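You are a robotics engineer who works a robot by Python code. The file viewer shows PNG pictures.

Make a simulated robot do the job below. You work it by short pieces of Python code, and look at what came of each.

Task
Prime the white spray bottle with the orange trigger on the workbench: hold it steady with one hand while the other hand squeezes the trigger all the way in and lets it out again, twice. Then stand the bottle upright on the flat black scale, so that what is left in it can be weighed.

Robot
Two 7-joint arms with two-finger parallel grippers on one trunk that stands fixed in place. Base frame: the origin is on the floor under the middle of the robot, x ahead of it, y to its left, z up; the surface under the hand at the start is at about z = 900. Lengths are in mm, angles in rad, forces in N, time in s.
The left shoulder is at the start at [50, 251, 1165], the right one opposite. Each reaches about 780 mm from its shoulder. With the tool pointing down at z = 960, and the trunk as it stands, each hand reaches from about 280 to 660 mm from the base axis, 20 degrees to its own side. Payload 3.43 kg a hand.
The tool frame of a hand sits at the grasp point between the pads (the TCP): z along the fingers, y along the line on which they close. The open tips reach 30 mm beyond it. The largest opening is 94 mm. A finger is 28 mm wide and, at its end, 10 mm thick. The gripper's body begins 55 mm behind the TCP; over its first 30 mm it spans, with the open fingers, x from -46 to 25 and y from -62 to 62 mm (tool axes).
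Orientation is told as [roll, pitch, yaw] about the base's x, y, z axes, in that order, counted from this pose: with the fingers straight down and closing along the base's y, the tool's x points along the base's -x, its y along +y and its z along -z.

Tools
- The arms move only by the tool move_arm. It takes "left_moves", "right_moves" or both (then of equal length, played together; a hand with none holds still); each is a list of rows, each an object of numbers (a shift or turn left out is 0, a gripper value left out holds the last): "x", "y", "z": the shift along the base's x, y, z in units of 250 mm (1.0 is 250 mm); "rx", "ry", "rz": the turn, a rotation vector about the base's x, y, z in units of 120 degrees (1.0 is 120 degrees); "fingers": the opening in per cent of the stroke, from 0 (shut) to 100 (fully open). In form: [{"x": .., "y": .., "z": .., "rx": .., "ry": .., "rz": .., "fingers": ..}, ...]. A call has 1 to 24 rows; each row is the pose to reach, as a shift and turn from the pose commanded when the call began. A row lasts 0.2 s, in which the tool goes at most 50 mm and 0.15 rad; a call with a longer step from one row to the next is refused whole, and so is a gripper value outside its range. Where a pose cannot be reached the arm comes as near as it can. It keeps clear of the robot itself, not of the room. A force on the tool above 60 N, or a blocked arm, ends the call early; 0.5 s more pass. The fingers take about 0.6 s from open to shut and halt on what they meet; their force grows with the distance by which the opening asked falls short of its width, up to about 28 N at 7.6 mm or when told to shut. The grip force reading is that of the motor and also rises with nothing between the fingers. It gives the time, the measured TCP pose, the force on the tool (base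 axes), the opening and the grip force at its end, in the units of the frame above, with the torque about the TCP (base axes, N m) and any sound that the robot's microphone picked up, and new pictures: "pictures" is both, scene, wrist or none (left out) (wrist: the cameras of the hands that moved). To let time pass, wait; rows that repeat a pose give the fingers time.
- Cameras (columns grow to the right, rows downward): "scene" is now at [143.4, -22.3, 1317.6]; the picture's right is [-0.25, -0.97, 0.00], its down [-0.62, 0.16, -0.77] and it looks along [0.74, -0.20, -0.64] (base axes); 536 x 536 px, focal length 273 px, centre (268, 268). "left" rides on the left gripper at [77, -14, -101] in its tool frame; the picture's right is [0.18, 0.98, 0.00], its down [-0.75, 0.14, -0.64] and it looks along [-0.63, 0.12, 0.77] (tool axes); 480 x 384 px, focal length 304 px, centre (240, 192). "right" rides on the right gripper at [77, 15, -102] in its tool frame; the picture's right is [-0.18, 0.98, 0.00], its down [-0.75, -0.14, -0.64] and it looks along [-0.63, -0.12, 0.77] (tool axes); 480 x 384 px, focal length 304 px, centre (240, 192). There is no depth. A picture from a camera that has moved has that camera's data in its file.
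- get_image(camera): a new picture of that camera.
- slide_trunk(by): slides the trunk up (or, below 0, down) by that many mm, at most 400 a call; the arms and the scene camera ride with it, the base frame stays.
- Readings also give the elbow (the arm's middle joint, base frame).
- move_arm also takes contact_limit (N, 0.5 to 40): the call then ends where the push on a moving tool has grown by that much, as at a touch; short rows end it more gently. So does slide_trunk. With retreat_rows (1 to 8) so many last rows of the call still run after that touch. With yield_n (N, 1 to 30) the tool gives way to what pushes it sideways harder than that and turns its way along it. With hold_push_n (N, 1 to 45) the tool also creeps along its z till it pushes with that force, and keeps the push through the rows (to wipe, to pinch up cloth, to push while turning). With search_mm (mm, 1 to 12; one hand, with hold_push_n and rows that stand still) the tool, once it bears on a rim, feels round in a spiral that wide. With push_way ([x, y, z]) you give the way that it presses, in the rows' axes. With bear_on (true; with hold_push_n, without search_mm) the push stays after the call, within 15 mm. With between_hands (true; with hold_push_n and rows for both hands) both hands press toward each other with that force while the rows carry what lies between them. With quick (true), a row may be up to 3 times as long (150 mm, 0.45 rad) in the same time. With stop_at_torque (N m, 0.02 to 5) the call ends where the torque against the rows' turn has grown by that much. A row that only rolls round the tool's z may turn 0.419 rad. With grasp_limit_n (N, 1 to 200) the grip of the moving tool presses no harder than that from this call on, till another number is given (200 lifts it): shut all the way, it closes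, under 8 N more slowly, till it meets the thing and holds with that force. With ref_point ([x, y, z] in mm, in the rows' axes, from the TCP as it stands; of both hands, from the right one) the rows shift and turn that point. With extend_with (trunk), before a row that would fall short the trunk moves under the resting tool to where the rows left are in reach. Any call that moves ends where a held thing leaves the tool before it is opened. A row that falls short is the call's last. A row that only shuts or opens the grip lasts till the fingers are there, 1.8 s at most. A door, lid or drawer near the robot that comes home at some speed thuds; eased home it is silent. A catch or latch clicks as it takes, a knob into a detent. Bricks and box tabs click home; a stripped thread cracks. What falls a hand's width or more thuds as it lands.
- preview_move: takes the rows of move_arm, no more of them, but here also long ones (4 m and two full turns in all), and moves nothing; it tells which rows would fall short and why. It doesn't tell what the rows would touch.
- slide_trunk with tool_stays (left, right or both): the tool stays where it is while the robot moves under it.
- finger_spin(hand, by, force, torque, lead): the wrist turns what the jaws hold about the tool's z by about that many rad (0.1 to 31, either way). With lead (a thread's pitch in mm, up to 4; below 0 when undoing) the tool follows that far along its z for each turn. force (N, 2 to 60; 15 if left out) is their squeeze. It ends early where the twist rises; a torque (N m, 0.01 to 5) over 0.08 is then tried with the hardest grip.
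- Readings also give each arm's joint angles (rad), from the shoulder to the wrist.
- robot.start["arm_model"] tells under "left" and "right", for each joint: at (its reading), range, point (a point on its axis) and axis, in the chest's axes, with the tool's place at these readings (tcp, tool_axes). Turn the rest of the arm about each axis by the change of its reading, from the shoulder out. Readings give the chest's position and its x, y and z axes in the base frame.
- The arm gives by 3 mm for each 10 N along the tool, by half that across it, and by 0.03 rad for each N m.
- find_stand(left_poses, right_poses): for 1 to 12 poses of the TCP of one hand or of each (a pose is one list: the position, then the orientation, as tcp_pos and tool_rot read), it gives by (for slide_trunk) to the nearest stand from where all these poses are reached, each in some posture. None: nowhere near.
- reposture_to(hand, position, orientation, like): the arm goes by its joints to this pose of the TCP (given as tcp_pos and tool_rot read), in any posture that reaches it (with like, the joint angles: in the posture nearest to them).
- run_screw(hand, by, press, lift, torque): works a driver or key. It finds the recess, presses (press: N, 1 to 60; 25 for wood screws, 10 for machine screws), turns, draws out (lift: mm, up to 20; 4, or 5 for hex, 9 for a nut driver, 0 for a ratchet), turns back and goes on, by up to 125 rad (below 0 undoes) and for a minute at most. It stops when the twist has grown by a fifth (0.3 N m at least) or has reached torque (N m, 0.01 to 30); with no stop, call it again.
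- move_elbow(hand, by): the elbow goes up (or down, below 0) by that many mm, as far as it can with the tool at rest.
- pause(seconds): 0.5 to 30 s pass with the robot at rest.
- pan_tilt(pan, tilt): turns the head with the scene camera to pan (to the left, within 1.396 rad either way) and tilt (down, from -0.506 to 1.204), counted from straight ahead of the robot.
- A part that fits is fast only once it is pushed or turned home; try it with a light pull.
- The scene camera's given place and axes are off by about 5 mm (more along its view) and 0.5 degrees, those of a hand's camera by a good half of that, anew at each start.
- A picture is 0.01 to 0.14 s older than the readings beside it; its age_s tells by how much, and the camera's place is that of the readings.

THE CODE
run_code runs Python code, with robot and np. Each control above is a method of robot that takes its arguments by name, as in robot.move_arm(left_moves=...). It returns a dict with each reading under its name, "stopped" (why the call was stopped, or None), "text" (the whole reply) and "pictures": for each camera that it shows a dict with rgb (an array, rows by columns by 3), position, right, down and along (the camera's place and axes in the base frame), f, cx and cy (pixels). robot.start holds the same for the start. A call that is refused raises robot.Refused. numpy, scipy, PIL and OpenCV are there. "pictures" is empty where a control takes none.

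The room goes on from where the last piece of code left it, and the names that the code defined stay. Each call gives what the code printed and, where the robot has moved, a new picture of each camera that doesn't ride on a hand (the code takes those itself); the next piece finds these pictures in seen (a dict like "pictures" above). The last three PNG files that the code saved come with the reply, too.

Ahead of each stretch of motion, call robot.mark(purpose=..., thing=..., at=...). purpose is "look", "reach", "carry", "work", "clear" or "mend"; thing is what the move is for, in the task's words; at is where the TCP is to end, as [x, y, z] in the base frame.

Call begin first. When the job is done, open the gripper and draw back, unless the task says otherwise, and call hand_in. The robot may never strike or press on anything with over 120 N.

Request:
begin()

```text
The code runs in /workdir/runs/start0.
time: 0.0
left_tcp_pos: [401.9, 28.7, 1185.1]
left_tool_rot: [0.001, 0.001, 0.002]
left_force: [-0.1, -0.9, 0.1]
left_ft_torque: [0.0, 0.01, -0.05]
left_finger_gap: 94.1
left_gripper_force: 0.0
left_joint angles: [1.986, 0.202, -1.403, 1.442, -1.185, 1.855, -1.81]
left_elbow: [319.7, 288.4, 1290.8]
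right_tcp_pos: [378.2, -318.0, 1164.5]
right_tool_rot: [-0.002, 0.0, 0.0]
right_force: [0.4, -0.1, -0.5]
right_ft_torque: [-0.01, -0.02, -0.01]
right_finger_gap: 94.1
right_gripper_force: 0.0
right_joint angles: [-0.358, 2.257, 0.648, 1.85, 2.231, -1.559, 0.621]
right_elbow: [133.8, -473.2, 1345.2]
trunk travel left (down, up): [-381.0, 51.0]
chest position: [0.5, -0.9, 1166.3]
chest axes: [[1.0, 0.0004, 0.0], [-0.0004, 1.0, 0.0], [0.0, 0.0, 1.0]]
head pan, tilt: [-0.257, 0.693]
at 0 s; pictures: scene
```

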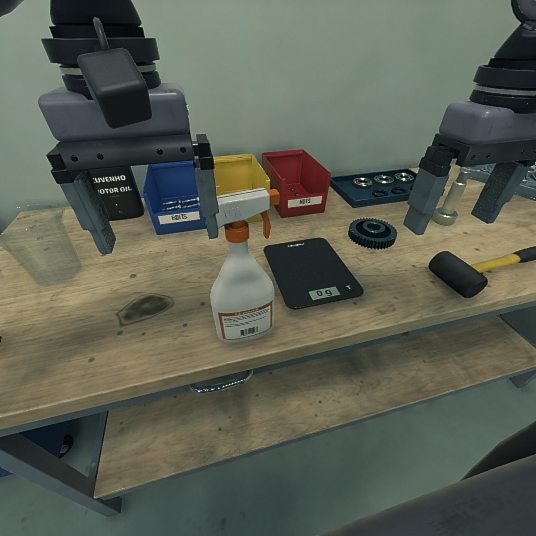

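```python
from PIL import Image
import json
print(robot.start.keys())
print(robot.start['arm_model'])
P={}
for c in ['scene','left','right']:
    r=robot.get_image(camera=c)
    p=r['pictures'][c]; P[c]=p
    print(c,{k:v for k,v in p.items() if k!='rgb'})
def save(p,name,s=2,box=None):
    im=Image.fromarray(np.asarray(p['rgb']).astype(np.uint8))
    if box: im=im.crop(box)
    im=im.resize((int(im.width*s),int(im.height*s)),Image.BICUBIC); im.save(name)
save(P['scene'],'s.png',5,(180,160,380,360))
save(P['left'],'l.png',2)
save(P['right'],'r.png',2)
```

```text
dict_keys(['stopped', 'text', 'time', 'left_tcp_pos', 'left_tool_rot', 'left_force', 'left_ft_torque', 'left_finger_gap', 'left_gripper_force', 'left_joint angles', 'left_elbow', 'right_tcp_pos', 'right_tool_rot', 'right_force', 'right_ft_torque', 'right_finger_gap', 'right_gripper_force', 'right_joint angles', 'right_elbow', 'trunk travel left (down, up)', 'chest position', 'chest axes', 'head pan, tilt', 'pictures', 'arm_model'])
{'left': {'at': [1.98566, 0.20159, -1.40342, 1.44182, -1.18508, 1.85528, -1.81026], 'range': [[-1.15192, 2.96706], [-0.40143, 2.56563], [-2.56563, 2.56563], [0.03491, 2.51327], [-2.86234, 2.86234], [-2.00713, 2.00713], [-3.00197, 3.00197]], 'point': [[50.0, 186.7, 0.0], [50.0, 251.1, 0.0], [130.1, 269.0, 35.3], [319.1, 291.4, 122.2], [357.6, 211.9, 155.3], [402.2, 29.4, 210.3], [402.3, 29.4, 155.3]], 'axis': [[0.0, -1.0, 0.0], [-0.4031, 0.0, 0.9152], [-0.8966, -0.2002, -0.3949], [0.428, -0.1632, -0.8889], [-0.2279, 0.9323, -0.2809], [0.9713, 0.2377, 0.0008], [-0.0008, 0.0, 1.0]], 'slides': [False, False, False, False, False, False, False], 'tcp': [402.4, 29.4, 20.3], 'tool_axes': [[-1.0, -0.0005, -0.0008], [-0.0005, 1.0, 0.0], [0.0008, 0.0, -1.0]]}, 'right': {'at': [-0.35814, 2.25689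, 0.64839, 1.8497, 2.2314, -1.5591, 0.62046], 'range': [[-1.15192, 2.96706], [-0.40143, 2.56563], [-2.56563, 2.56563], [0.03491, 2.51327], [-2.86234, 2.86234], [-2.00713, 2.00713], [-3.00197, 3.00197]], 'point': [[50.0, -186.7, 0.0], [50.0, -251.1, 0.0], [69.8, -320.2, 53.0], [134.3, -473.8, 179.7], [218.6, -433.0, 191.0], [378.0, -319.3, 188.8], [378.0, -319.3, 133.8]], 'axis': [[0.0, -1.0, 0.0], [-0.9366, 0.0, 0.3505], [0.2221, -0.7737, 0.5933], [-0.3493, 0.505, 0.7893], [0.814, 0.5807, -0.0113], [0.5808, -0.8141, 0.0005], [0.0006, -0.0002, -1.0]], 'slides': [False, False, False, False, False, False, False], 'tcp': [378.1, -319.3, -1.2], 'tool_axes': [[-1.0, 0.0008, -0.0006], [0.0008, 1.0, -0.0002], [0.0006, -0.0002, -1.0]]}}
scene {'position': array([ 143.4,  -22.3, 1317.6]), 'right': array([-0.2535, -0.9673,  0.    ]), 'down': array([-0.6179,  0.162 , -0.7694]), 'along': array([ 0.7442, -0.1951, -0.6388]), 'f': 272.8, 'cx': 268.0, 'cy': 268.0, 'age_s': 0.032}
left {'position': array([ 324.1,   14.6, 1286.1]), 'right': array([-1.845e-01,  9.828e-01,  4.000e-04]), 'down': array([0.7527, 0.1409, 0.6432]), 'along': array([ 0.6321,  0.1189, -0.7657]), 'f': 304.4, 'cx': 240.0, 'cy': 192.0, 'age_s': 0.014}
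right {'position': array([ 301. , -304.7, 1264.9]), 'right': array([1.847e-01, 9.828e-01, 5.000e-04]), 'down': array([ 0.7539, -0.142 ,  0.6414]), 'along': array([ 0.6305, -0.1181, -0.7672]), 'f': 304.4, 'cx': 240.0, 'cy': 192.0, 'age_s': 0.036}
at 0 s; pictures: s.png, l.png, r.png
```

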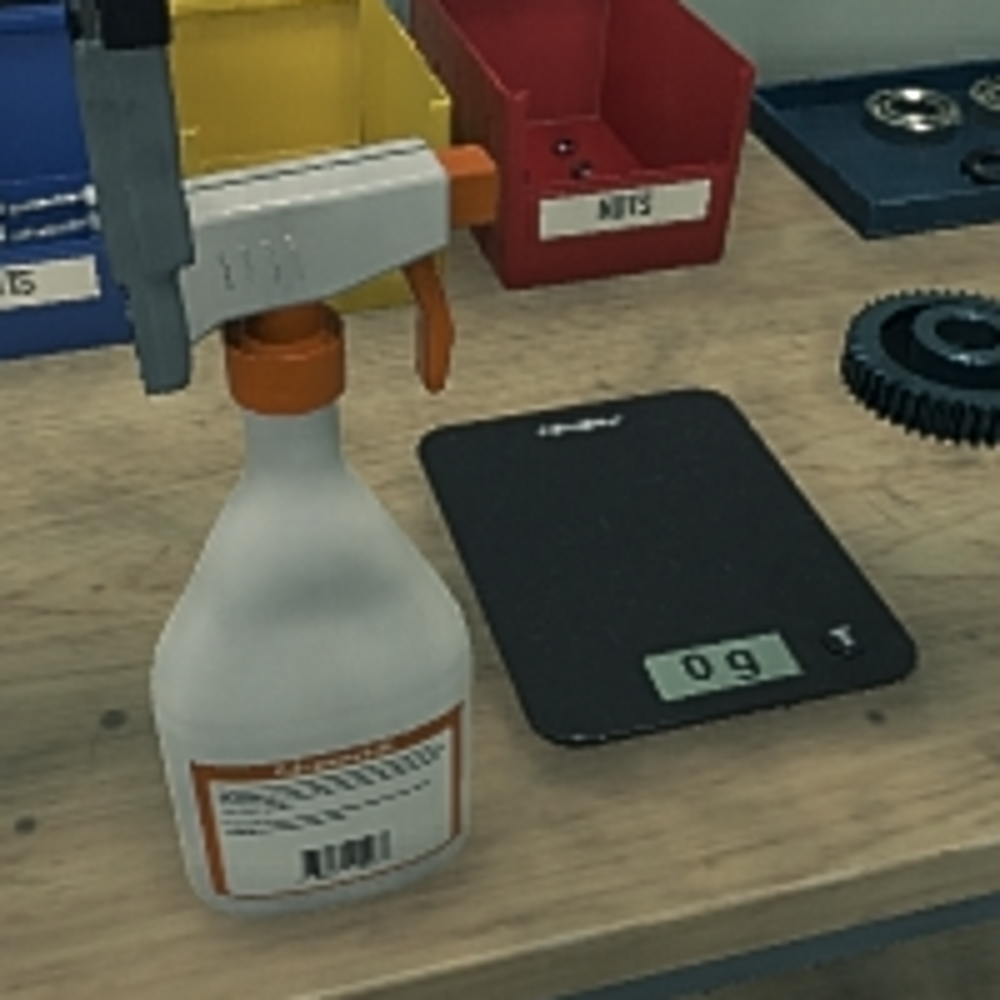

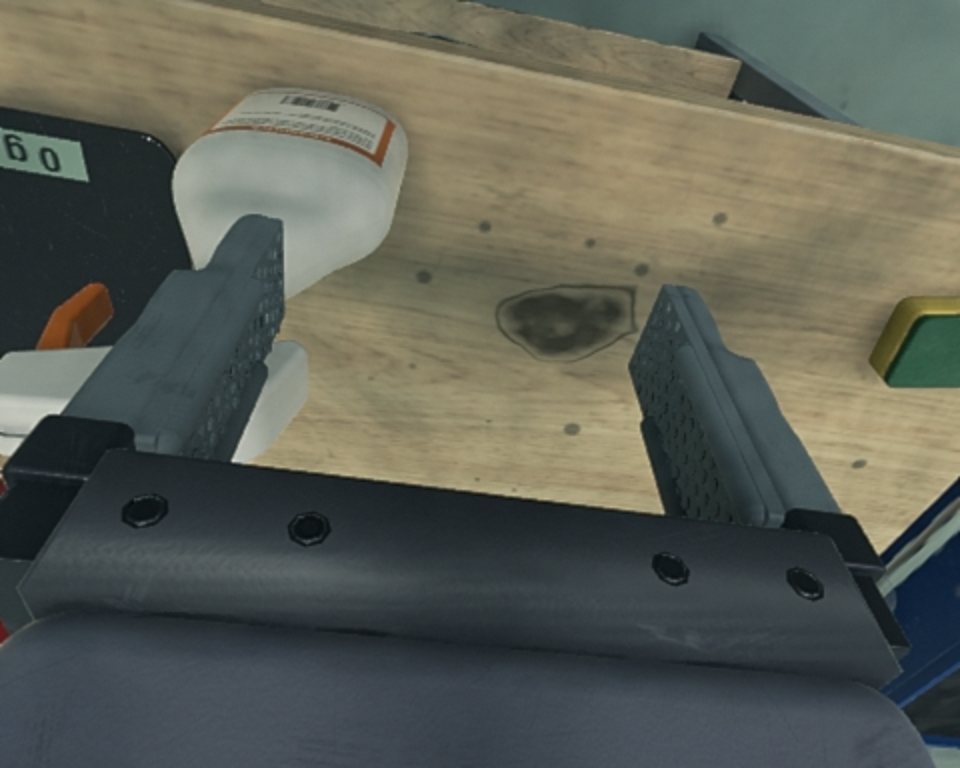

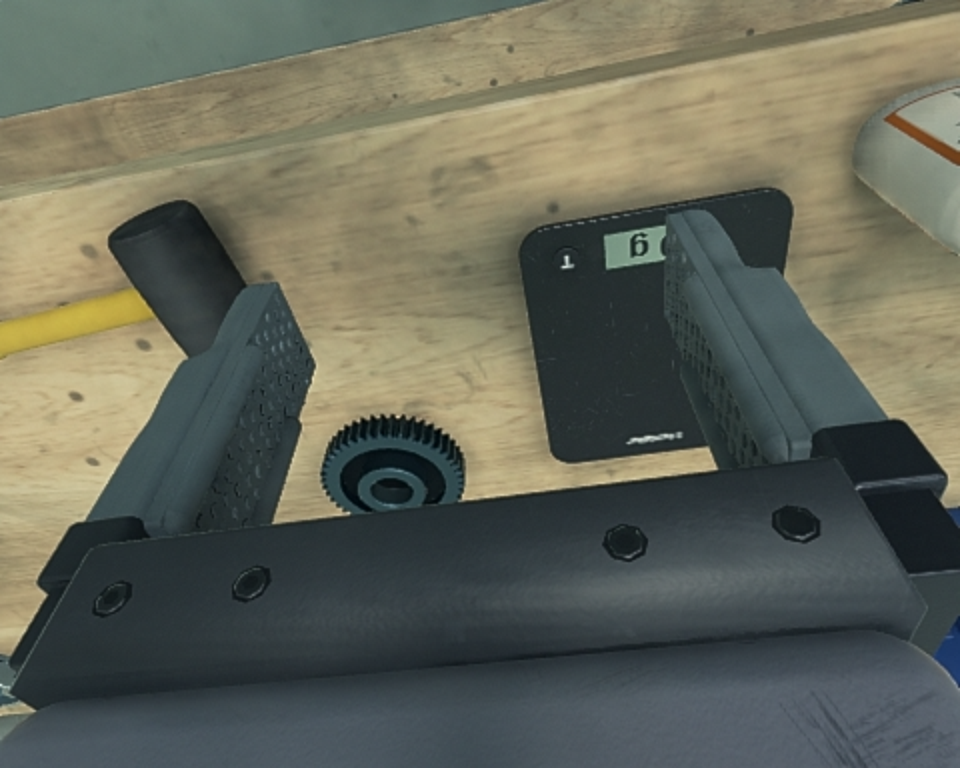

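```python
np.set_printoptions(precision=1,suppress=True)
def ray(p,u,v):
    d=p['along']+p['right']*(u-p['cx'])/p['f']+p['down']*(v-p['cy'])/p['f']
    return np.array(p['position'],float),d/np.linalg.norm(d)
def tri(*rs):
    A=np.zeros((3,3));b=np.zeros(3)
    for o,d in rs:
        M=np.eye(3)-np.outer(d,d);A+=M;b+=M@o
    x=np.linalg.solve(A,b)
    return x,[round(float(np.linalg.norm(np.cross(x-o,d))),1) for o,d in rs]
def onz(r,z):
    o,d=r;return o+d*(z-o[2])/d[2]
def proj(p,X):
    d=np.array(X,float)-p['position'];z=d@p['along']
    return np.array([p['cx']+p['f']*(d@p['right'])/z,p['cy']+p['f']*(d@p['down'])/z])
S=lambda u,v:ray(P['scene'],180+u/5,160+v/5)
L=lambda u,v:ray(P['left'],u/2,v/2)
Rr=lambda u,v:ray(P['right'],u/2,v/2)
print('trig tip',tri(S(435,390),L(97,288)))
print('barcode',tri(S(346,856),L(310,102)))
print('0',tri(S(696,668),L(50,160)))
print('g',tri(S(744,664),L(16,150),Rr(640,246)))
print('T',tri(S(842,637),Rr(567,261)))
print('logo',tri(S(580,426),Rr(654,438)))
print('label TL',tri(S(192,762),L(383,166)))
print('label TR',tri(S(464,701),Rr(884,118),L(205,133)))
print('stain',tri(ray(P['scene'],146,309),L(567,320)))
print('spot',tri(S(113,718),L(424,277)))
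print('spot',tri(S(25,825),L(485,227)))
print('spot',tri(S(876,716),Rr(553,208)))
save(P['scene'],'s.png',10,(200,175,300,275))
save(P['left'],'l.png',5,(0,30,220,250))
save(P['scene'],'s2.png',2)
```

```text
trig tip (array([ 463.3, -102.5, 1097.1]), [3.1, 3.1])
barcode (array([438.1, -62.9, 926.7]), [2.9, 2.9])
0 (array([ 509.8, -227.2,  906.4]), [3.8, 3.8])
g (array([ 498.2, -239.7,  916.9]), [5.7, 5.1, 3.1])
T (array([ 491.7, -284.9,  929.1]), [1.7, 1.7])
logo (array([ 663.4, -231.8,  925.9]), [3.0, 3.0])
label TL (array([444.2, -15.7, 983. ]), [3.6, 3.6])
label TR (array([ 449. , -115.1,  956.2]), [18.2, 23.0, 8.5])
stain (array([570.3, 126.4, 896.6]), [2.5, 2.5])
spot (array([552.1,  13.3, 899.7]), [3.0, 3.0])
spot (array([506.4,  50. , 897.9]), [2.4, 2.4])
spot (array([ 463.9, -289. ,  910.5]), [1.1, 1.1])
at 0 s; pictures: s.png, l.png, s2.png
```

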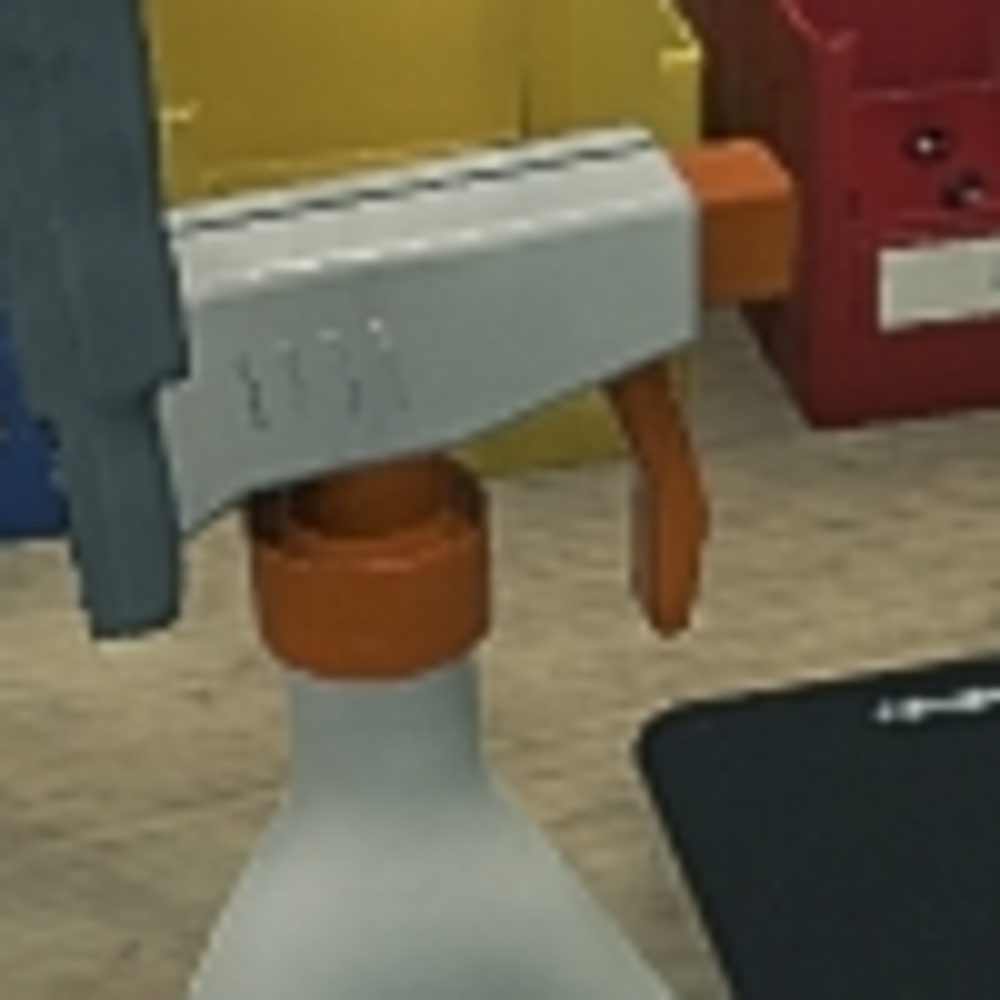

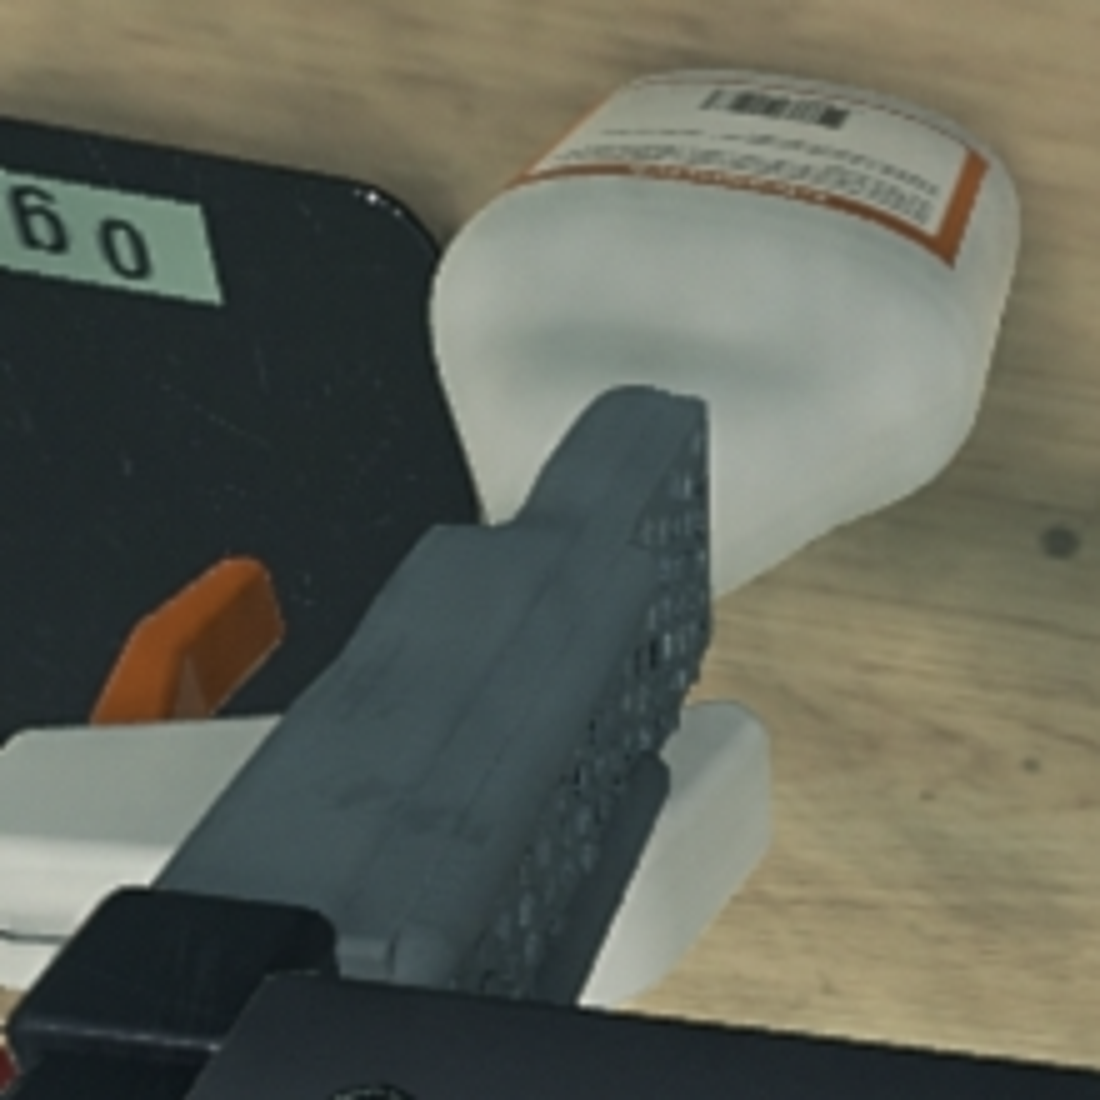

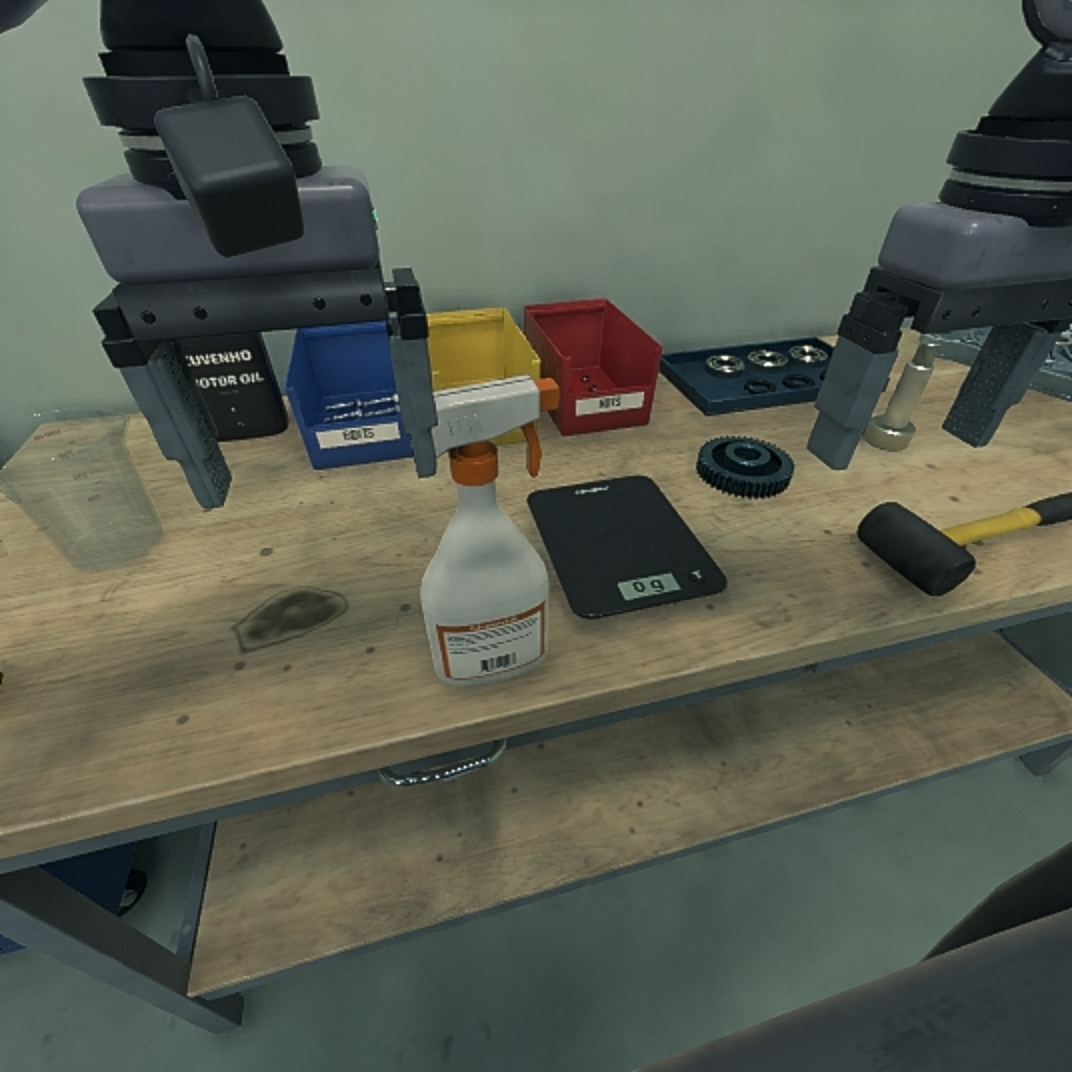

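```python
import cv2
def avg(c,n=6):
    ims=[]
    for i in range(n):
        p=robot.get_image(camera=c)['pictures'][c]; ims.append(np.asarray(p['rgb'],float))
    p=dict(p);p['rgb']=np.mean(ims,0);return p
P0={c:avg(c) for c in ['scene','left','right']}
def rect(p,O,U,V,w,h):
    uu,vv=np.meshgrid(np.arange(w),np.arange(h))
    X=np.array(O,float)+uu[...,None]*np.array(U,float)+vv[...,None]*np.array(V,float)
    d=X-p['position'];z=d@p['along']
    mx=p['cx']+p['f']*(d@p['right'])/z-0.5;my=p['cy']+p['f']*(d@p['down'])/z-0.5
    mx[z<=0]=-10
    return cv2.remap(np.clip(p['rgb'],0,255).astype(np.uint8),mx.astype(np.float32),my.astype(np.float32),cv2.INTER_CUBIC)
ims=[rect(P0[c],(750,350,900),(0,-1,0),(-1,0,0),1000,400) for c in ['scene','left','right']]
for im in ims:
    for y in range(300,-650,-100):
        for x in range(400,750,100):
            cv2.drawMarker(im,(350-y,750-x),(255,0,0),cv2.MARKER_CROSS,8,1)
Image.fromarray(np.vstack(ims)).save('o.png')
def side(p,x0,name,y0=10,z0=1180,s=7,w=150,h=130):
    im=rect(p,(x0,y0,z0),(0,-1/s,0),(0,0,-1/s),w*s,h*s)
    for y in range(y0,y0-w,-10):
        cv2.putText(im,str(y),((y0-y)*s,12),0,0.45,(255,255,0),1)
        for z in range(z0,z0-h,-10):
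            cv2.drawMarker(im,((y0-y)*s,(z0-z)*s),(0,255,255),cv2.MARKER_CROSS,8,1)
    for z in range(z0,z0-h,-10): cv2.putText(im,str(z),(0,(z0-z)*s),0,0.45,(255,255,0),1)
    Image.fromarray(im).save(name)
side(P0['scene'],465,'a.png');side(P0['left'],465,'b.png')
```

```text
at 0 s; pictures: o.png, a.png, b.png
```

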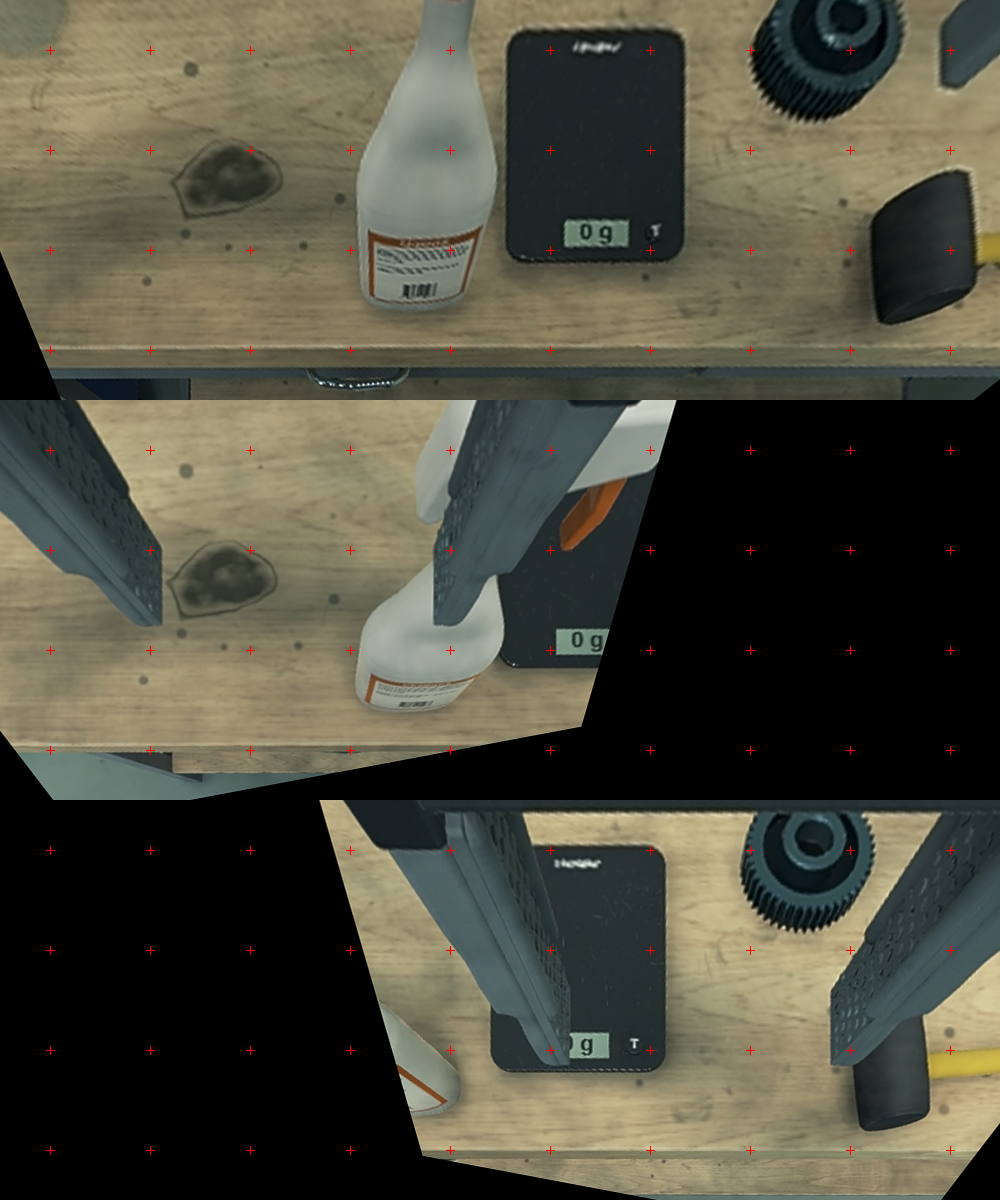

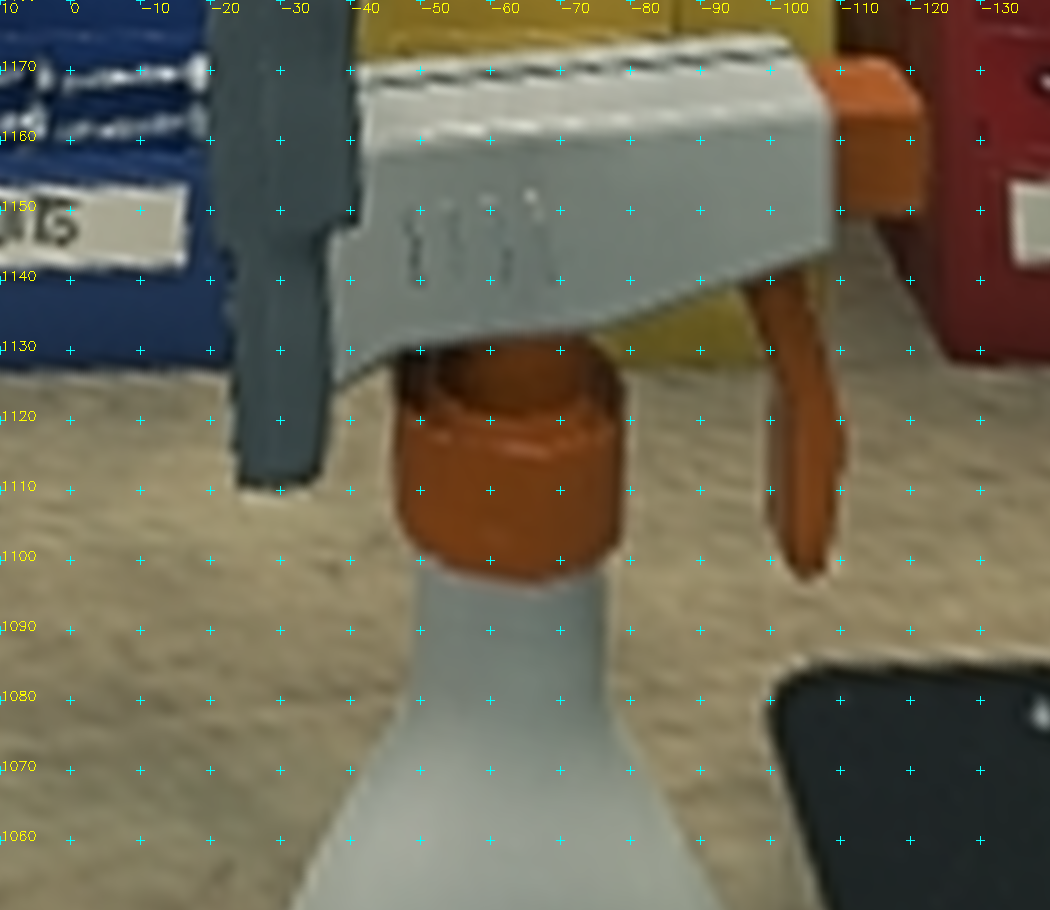

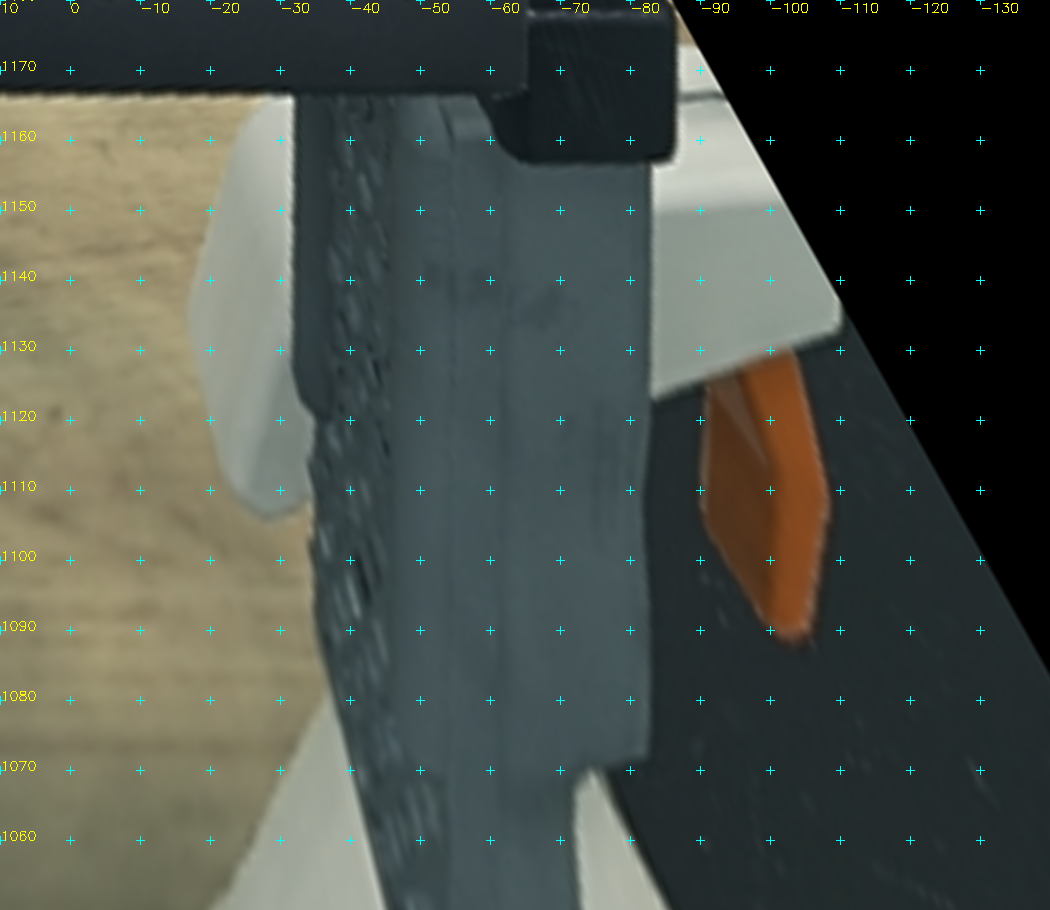

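```python
def saveg(p,name,s,box,step=10):
    im=Image.fromarray(np.clip(np.asarray(p['rgb'],float)/255,0,1).__pow__(0.75).__mul__(255).astype(np.uint8)).crop(box)
    im=np.array(im.resize((im.width*s,im.height*s),Image.BICUBIC))
    for u in range((box[0]//step+1)*step,box[2],step):
        cv2.putText(im,str(u),((u-box[0])*s,12),0,0.4,(255,255,0),1)
        for v in range((box[1]//step+1)*step,box[3],step):
            cv2.drawMarker(im,((u-box[0])*s,(v-box[1])*s),(0,255,255),cv2.MARKER_CROSS,5,1)
    for v in range((box[1]//step+1)*step,box[3],step): cv2.putText(im,str(v),(0,(v-box[1])*s),0,0.4,(255,255,0),1)
    Image.fromarray(im).save(name)
saveg(P0['scene'],'a.png',6,(40,125,230,265))
saveg(P0['scene'],'b.png',8,(396,120,536,245))
saveg(P0['scene'],'c.png',5,(80,255,300,375))
```

```text
at 0 s; pictures: a.png, b.png, c.png
```

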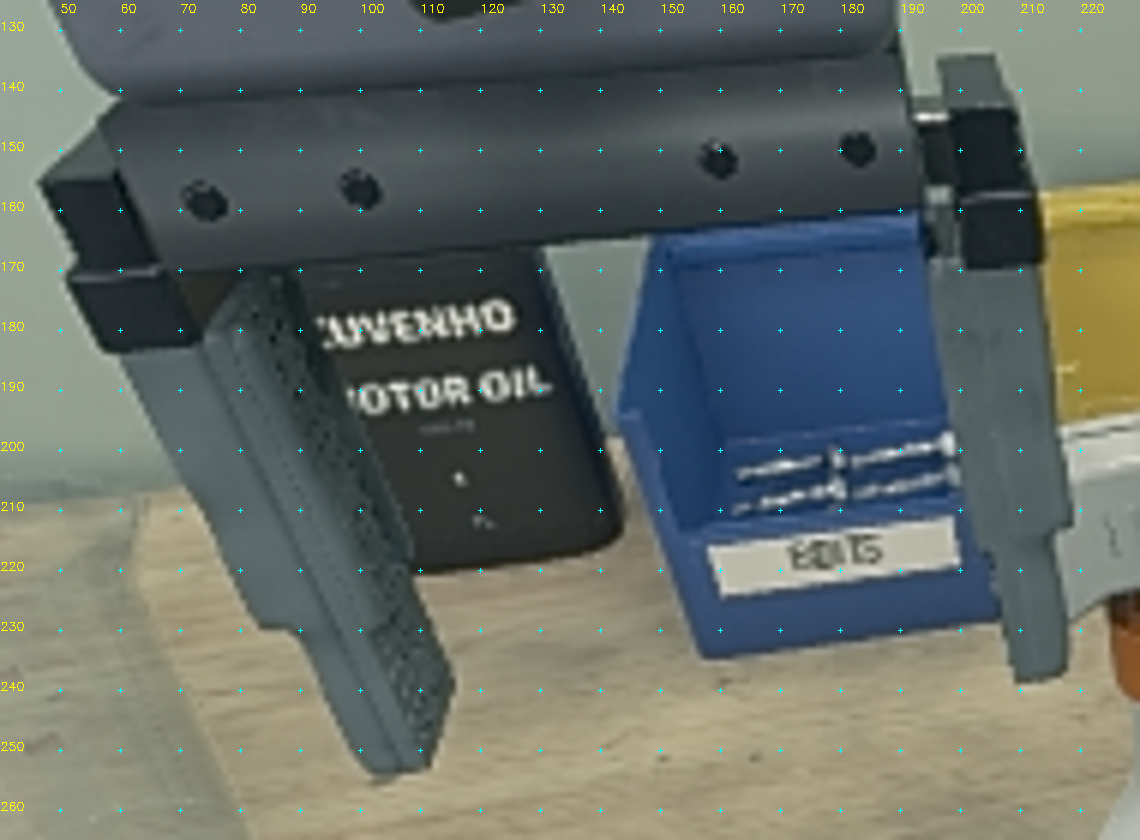

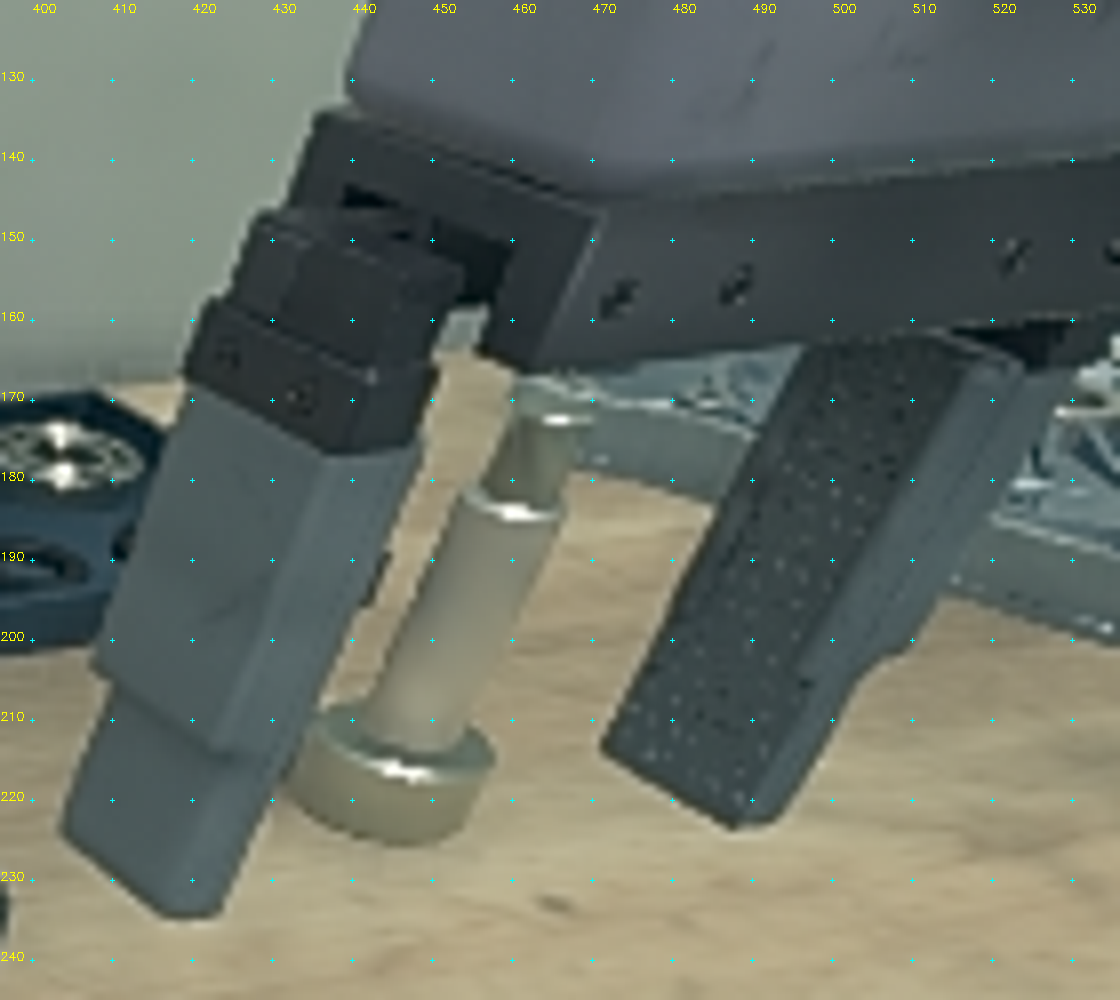

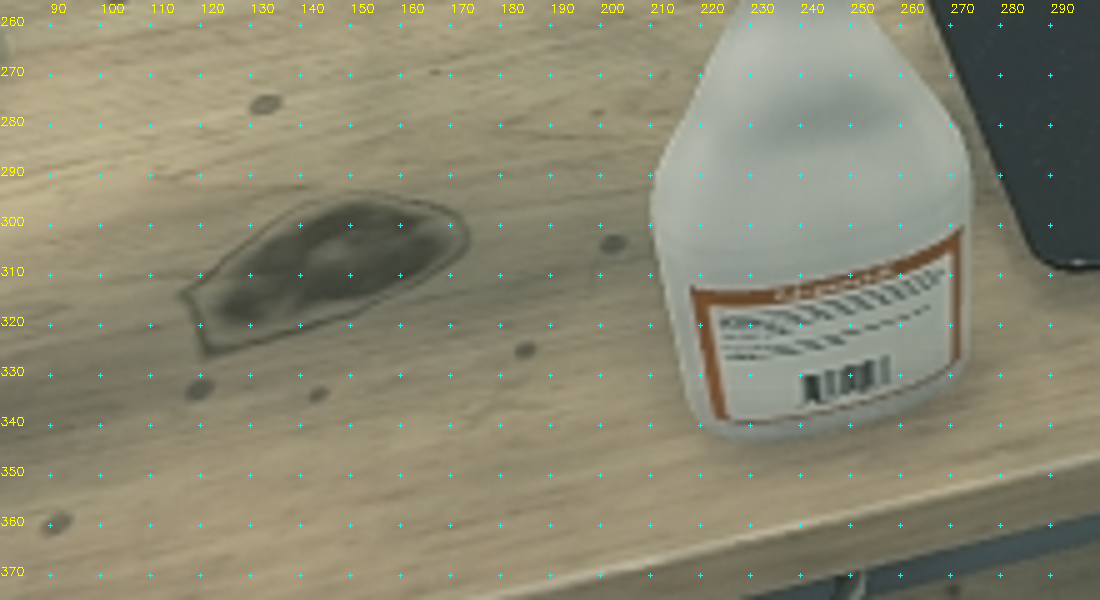

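```python
from scipy.spatial.transform import Rotation as Ro
from scipy.optimize import least_squares
R0=np.diag([-1.,1,-1])
def Rtool(rot): return Ro.from_euler('xyz',rot).as_matrix()@R0
st=robot.start
TL=(np.array(st['left_tcp_pos']),Rtool(st['left_tool_rot']));TR=(np.array(st['right_tcp_pos']),Rtool(st['right_tool_rot']))
def corr(p,c):
    A=np.stack([p['right'],p['down'],p['along']],1)
    q=dict(p);q['position']=p['position']+A@c[:3]
    B=A@Ro.from_rotvec(np.radians(c[3:6])).as_matrix()
    q['right'],q['down'],q['along']=B.T;return q
spots=[((202.5,303.8),'left',(424,277)),((185,325),'left',(485,227)),((143.6,334),'left',(590,243)),((120,333),'left',(642,270)),((91.2,359.5),'left',(720,218)),((133.2,275.8),'left',(572,429)),((355.2,303.2),'right',(553,208))]
sc=[((348.4,287.4),'right',(567,261)),((296,245.2),'right',(654,438)),((328.8,292.8),'right',(640,246)),((328.8,292.8),'left',(16.8,148)),((319.2,293.6),'left',(50.4,160))]
def res(x):
    C={'scene':corr(P0['scene'],x[0:6]),'left':corr(P0['left'],x[6:12]),'right':corr(P0['right'],x[12:18])}
    sx,y1,y2,sz,w,tz,zt,zs=x[18:26]
    r=[]
    def o(cam,T,pt,uv,sg=0.5,k=1): r.extend((proj(C[cam],T[0]+T[1]@np.array(pt))-np.array(uv)/k)/sg)
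    for y,a,b,c,d in [(y2,(74.2,158.6),(805,583),(473.3,157.3),(796,523)),(y1,(100.2,156.6),(670,568),(488,155.7),(626,541)),(-y1,(159.7,151.8),(309,528),(522.7,152),(251,583)),(-y2,(182.8,149.9),(145,510),None,(112,598))]:
        o('scene',TL,(sx,y,sz),a,0.7);o('left',TL,(sx,y,sz),b,0.7,2);o('right',TR,(sx,y,sz),d,0.7,2)
        if c:o('scene',TR,(sx,y,sz),c,0.7)
    o('left',TL,(w,-47,tz),(283,220),1.5,2);o('left',TL,(w,47,tz),(667,285),1.5,2);o('left',TL,(-w,47,tz),(629,365),1.5,2)
    o('right',TR,(w,-47,tz),(277,282),1.5,2);o('right',TR,(-w,-47,tz),(315,365),1.5,2);o('right',TR,(w,47,tz),(667,214),1.5,2)
    o('scene',TL,(w,47,tz),(111.3,253.2),1);o('scene',TL,(-w,47,tz),(115.7,239.5),1);o('scene',TL,(w,-47,tz),(209.2,238.6),1)
    o('scene',TR,(w,-47,tz),(487.5,223.6),1);o('scene',TR,(-w,-47,tz),(471,213.5),1);o('scene',TR,(w,47,tz),(423.5,234.3),1)
    for lst,z in((spots,zt),(sc,zs)):
        for a,c,b in lst:
            X=onz(ray(C[c],b[0]/2,b[1]/2),z);r.extend((proj(C['scene'],X)-a)/0.6)
    r.extend(x[0:3]/4);r.extend(x[3:6]/0.4)
    for k in(6,12): r.extend(x[k:k+3]/2.2);r.extend(x[k+3:k+6]/0.25)
    r.append((tz-30)/1);r.append((zt-900)/4)
    return np.array(r)
x0=np.r_[np.zeros(18),20,27,48,-65,13,30,900,920]
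sol=least_squares(res,x0);xs=sol.x
np.set_printoptions(precision=2,suppress=True)
print(xs[:18].reshape(3,6),xs[18:],np.sqrt(np.mean(sol.fun**2)));print(sol.fun)
CAL={'scene':xs[0:6],'left':xs[6:12],'right':xs[12:18]}
C0={c:corr(P0[c],CAL[c]) for c in P0}
S=lambda u,v:ray(C0['scene'],u,v);L5=lambda u,v:ray(C0['left'],u/5,30+v/5)
print('trig tip',tri(S(267,238.5),L5(242,558)))
print('barcode',tri(S(249.2,331.2),L5(775,107)))
print('label TL',tri(S(218.2,312.3),L5(953,268)))
print('label BL',tri(S(223.2,339),L5(988,163)))
print('head front low corner',tri(S(269.8,208.8),L5(12,733)))
print('label BR',tri(S(272,327),ray(C0['right'],442,59)))
side(C0['scene'],466,'a.png');side(C0['left'],466,'b.png')
```

```text
[[-3.58  3.48  1.51 -0.26 -0.1   0.11]
 [ 2.21 -0.74 -4.52  0.41 -0.26  0.08]
 [ 2.37 -2.38 -2.26 -0.25  0.01 -0.05]] [ 23.22  21.34  38.85 -61.75  13.07  30.44 900.23 918.32] 0.5276399077787268
[ 0.33  0.18  0.04  0.24  0.4  -0.36  0.16 -0.09  0.06  0.13  0.05  0.22
 -0.25  0.28  0.19 -0.07 -0.02  0.28 -0.25  0.03 -0.11 -0.13 -0.24 -0.07
 -0.07  0.4   0.3  -0.1   0.09  0.11  0.33 -0.22 -0.69 -0.77  0.42 -0.49
  0.13 -0.17  0.03 -0.52 -0.34  0.31 -0.11 -0.32 -0.23 -1.06 -0.76  0.36
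  0.24 -0.41  0.18 -0.02  0.84 -0.6   0.13 -0.12  0.02 -0.26  0.14 -0.4
 -0.39 -0.34  0.3   0.58 -0.12  0.23  0.07  0.35  0.01  0.87  0.53  0.29
 -0.69 -0.27 -1.06  0.37 -0.04 -0.52 -0.89  0.87  0.38 -0.64 -0.24  0.28
  1.01 -0.34 -2.05  1.64 -1.05  0.33  1.08 -1.08 -1.03 -1.    0.05 -0.18
  0.44  0.06]
trig tip (array([ 453.23,  -97.95, 1100.07]), [0.2, 0.2])
barcode (array([430.45, -59.69, 931.61]), [0.1, 0.1])
label TL (array([438.63, -13.64, 984.52]), [0.4, 0.4])
label BL (array([439.9 , -14.13, 912.63]), [0.2, 0.2])
head front low corner (array([ 449.33, -100.76, 1147.5 ]), [0.0, 0.0])
label BR (array([ 440.99, -102.98,  915.71]), [0.1, 0.1])
at 0 s; pictures: a.png, b.png
```

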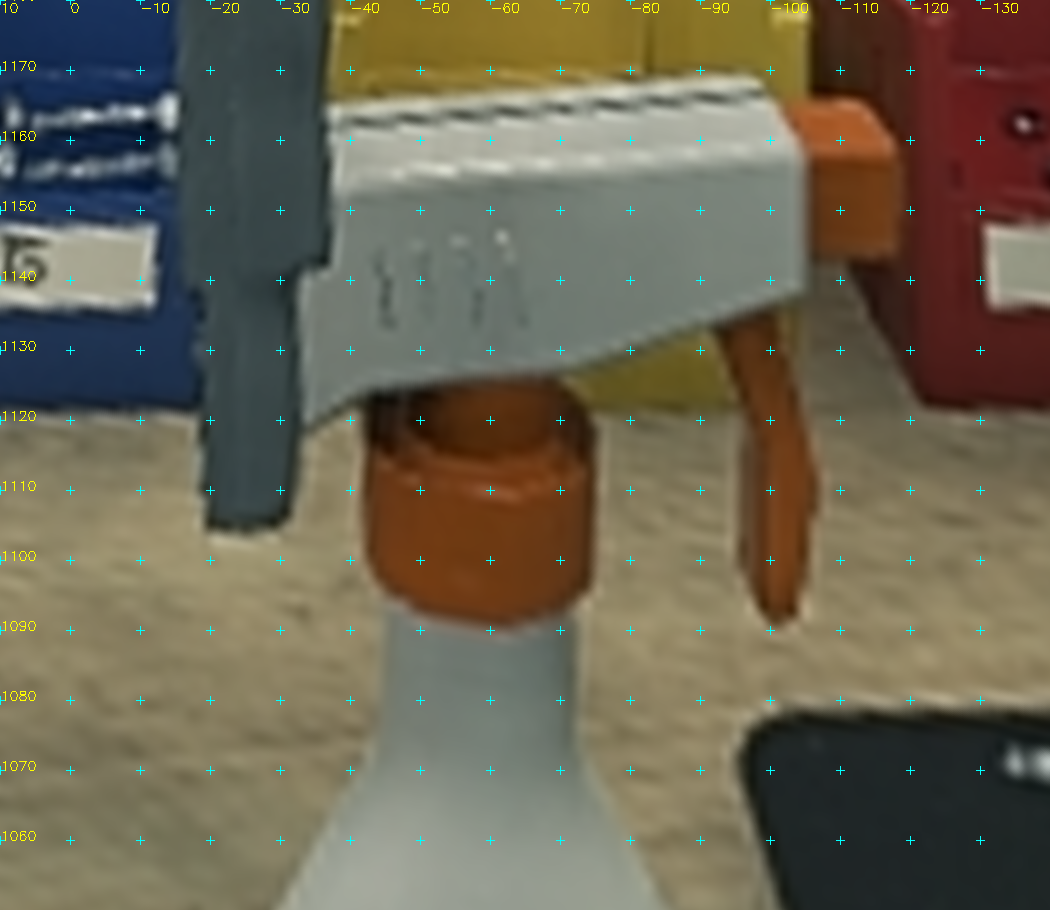

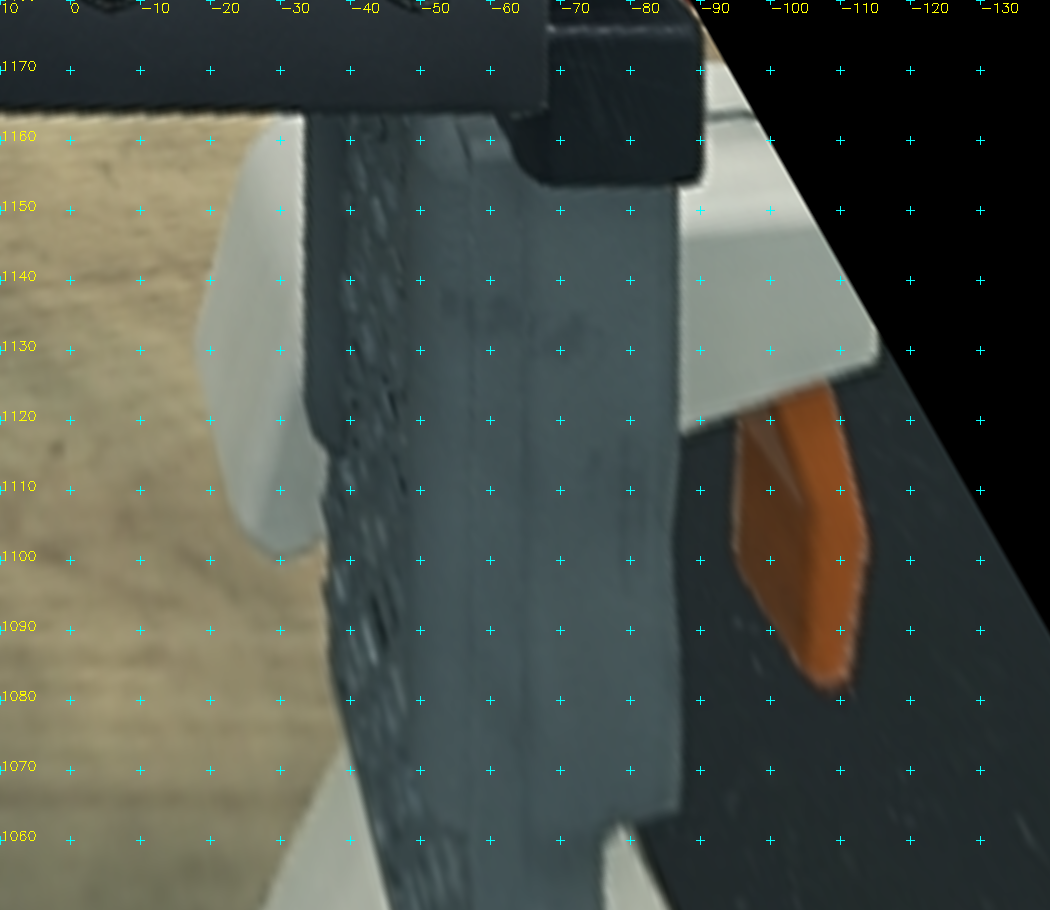

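```python
def overlay(p,pts,name,s,box):
    im=Image.fromarray(np.clip(p['rgb'],0,255).astype(np.uint8)).crop(box)
    im=np.array(im.resize((im.width*s,im.height*s),Image.BICUBIC))
    for X in pts:
        if (np.array(X)-p['position'])@p['along']<5: continue
        u,v=(proj(p,X)-box[:2])*s
        cv2.circle(im,(int(u),int(v)),1,(255,0,0),-1)
    Image.fromarray(im).save(name)
def ring(c,a,b,z,n=2,N=60):
    t=np.linspace(0,2*np.pi,N,endpoint=False)
    return [(c[0]+b*np.sign(np.cos(k))*abs(np.cos(k))**(2/n),c[1]+a*np.sign(np.sin(k))*abs(np.sin(k))**(2/n),z) for k in t]
B=(461,-57.7)
model=ring(B,52.5,30.5,908,2.8)+ring(B,52.5,30.5,984.5,2.8)+ring(B,52.5,30.5,1005,2.8)+ring(B,16,16,1104.5)+ring(B,16,16,1122.5)+ring(B,13.5,13.5,1080)
overlay(C0['scene'],model,'a.png',6,(190,180,300,355));overlay(C0['left'],model,'b.png',5,(0,30,220,250));overlay(C0['right'],model,'c.png',5,(380,20,480,150))
for uv in [(263,246),(324,236.5),(364.5,293.5),(289.5,309.5)]: print(onz(S(*uv),918.3))
def Rz(a): return Ro.from_euler('z',a,degrees=True).as_matrix()
def frame(z,x):
    z=np.array(z,float);z/=np.linalg.norm(z);x=np.array(x,float);x-=z*(x@z);x/=np.linalg.norm(x)
    return np.stack([x,np.cross(z,x),z],1)
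def rpy(R): return Ro.from_matrix(R@R0.T).as_euler('xyz')
def rows(T0,poses,f=None):
    out=[]
    for i,(p,R) in enumerate(poses):
        d=(np.array(p)-T0[0])/250;rv=Ro.from_matrix(R@T0[1].T).as_rotvec()/np.radians(120)
        r=dict(zip(['x','y','z','rx','ry','rz'],map(float,[*d,*rv])))
        if f is not None: r['fingers']=float(f[i] if np.ndim(f) else f)
        out.append(r)
    return out
def slerp(Ra,Rb,t): return Ro.from_rotvec(Ro.from_matrix(Rb@Ra.T).as_rotvec()*t).as_matrix()@Ra
def bez(pts,t):
    pts=[np.array(p,float) for p in pts]
    while len(pts)>1: pts=[a+(b-a)*t for a,b in zip(pts,pts[1:])]
    return pts[0]
tl=np.radians(10)
RLg=frame((0,-np.cos(tl),-np.sin(tl)),(0,0,1));RRg=frame((1,0,0),(0,0,-1))
N=18
pl=[(bez([TL[0],(410,130,1170),(461,150,1010),(461,55,996)],(i+1)/N),slerp(TL[1],RLg,min(1,(i+1)/16))) for i in range(N)]
pr=[(bez([TR[0],(385,-220,1150),(375,-90,1100),(398,-73,1098)],(i+1)/N),slerp(TR[1],RRg,min(1,(i+1)/16))) for i in range(N)]
r=robot.preview_move(left_moves=rows(TL,pl+[((461,-48,978),RLg)]*2),right_moves=rows(TR,pr+[pr[-1],((455,-73,1098),RRg)]));print(r)
for yaw in (20,35,50):
    r=robot.preview_move(left_moves=rows(TL,pl+[((461,-48,978),RLg),((461,-48,1025),RLg),((583,-222,1025),Rz(yaw)@RLg),((583,-222,996),Rz(yaw)@RLg)]));print(yaw,r['text'])
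```

```text
[ 686.3  -146.95  918.3 ]
[ 686.86 -311.49  918.3 ]
[ 472.15 -306.14  918.3 ]
[ 470.33 -145.72  918.3 ]
{'stopped': None, 'text': 'right hand would fall short: row 10, 11, 12, 13, 14, 15, 16, 17, 18, 19, 20 (row 10: joint 4 at its end (1 is at the shoulder); short by 14.0 mm and 0.087 rad; another posture of the arm reaches the last pose; with extend_with the robot looks for a place from which the rows are in reach)', 'right hand would fall short': 'row 10, 11, 12, 13, 14, 15, 16, 17, 18, 19, 20 (row 10: joint 4 at its end (1 is at the shoulder); short by 14.0 mm and 0.087 rad; another posture of the arm reaches the last pose; with extend_with the robot looks for a place from which the rows are in reach)', 'pictures': {}}
20 every row is in reach
35 every row is in reach
50 every row is in reach
at 0 s; pictures: scene, a.png, b.png, c.png
```

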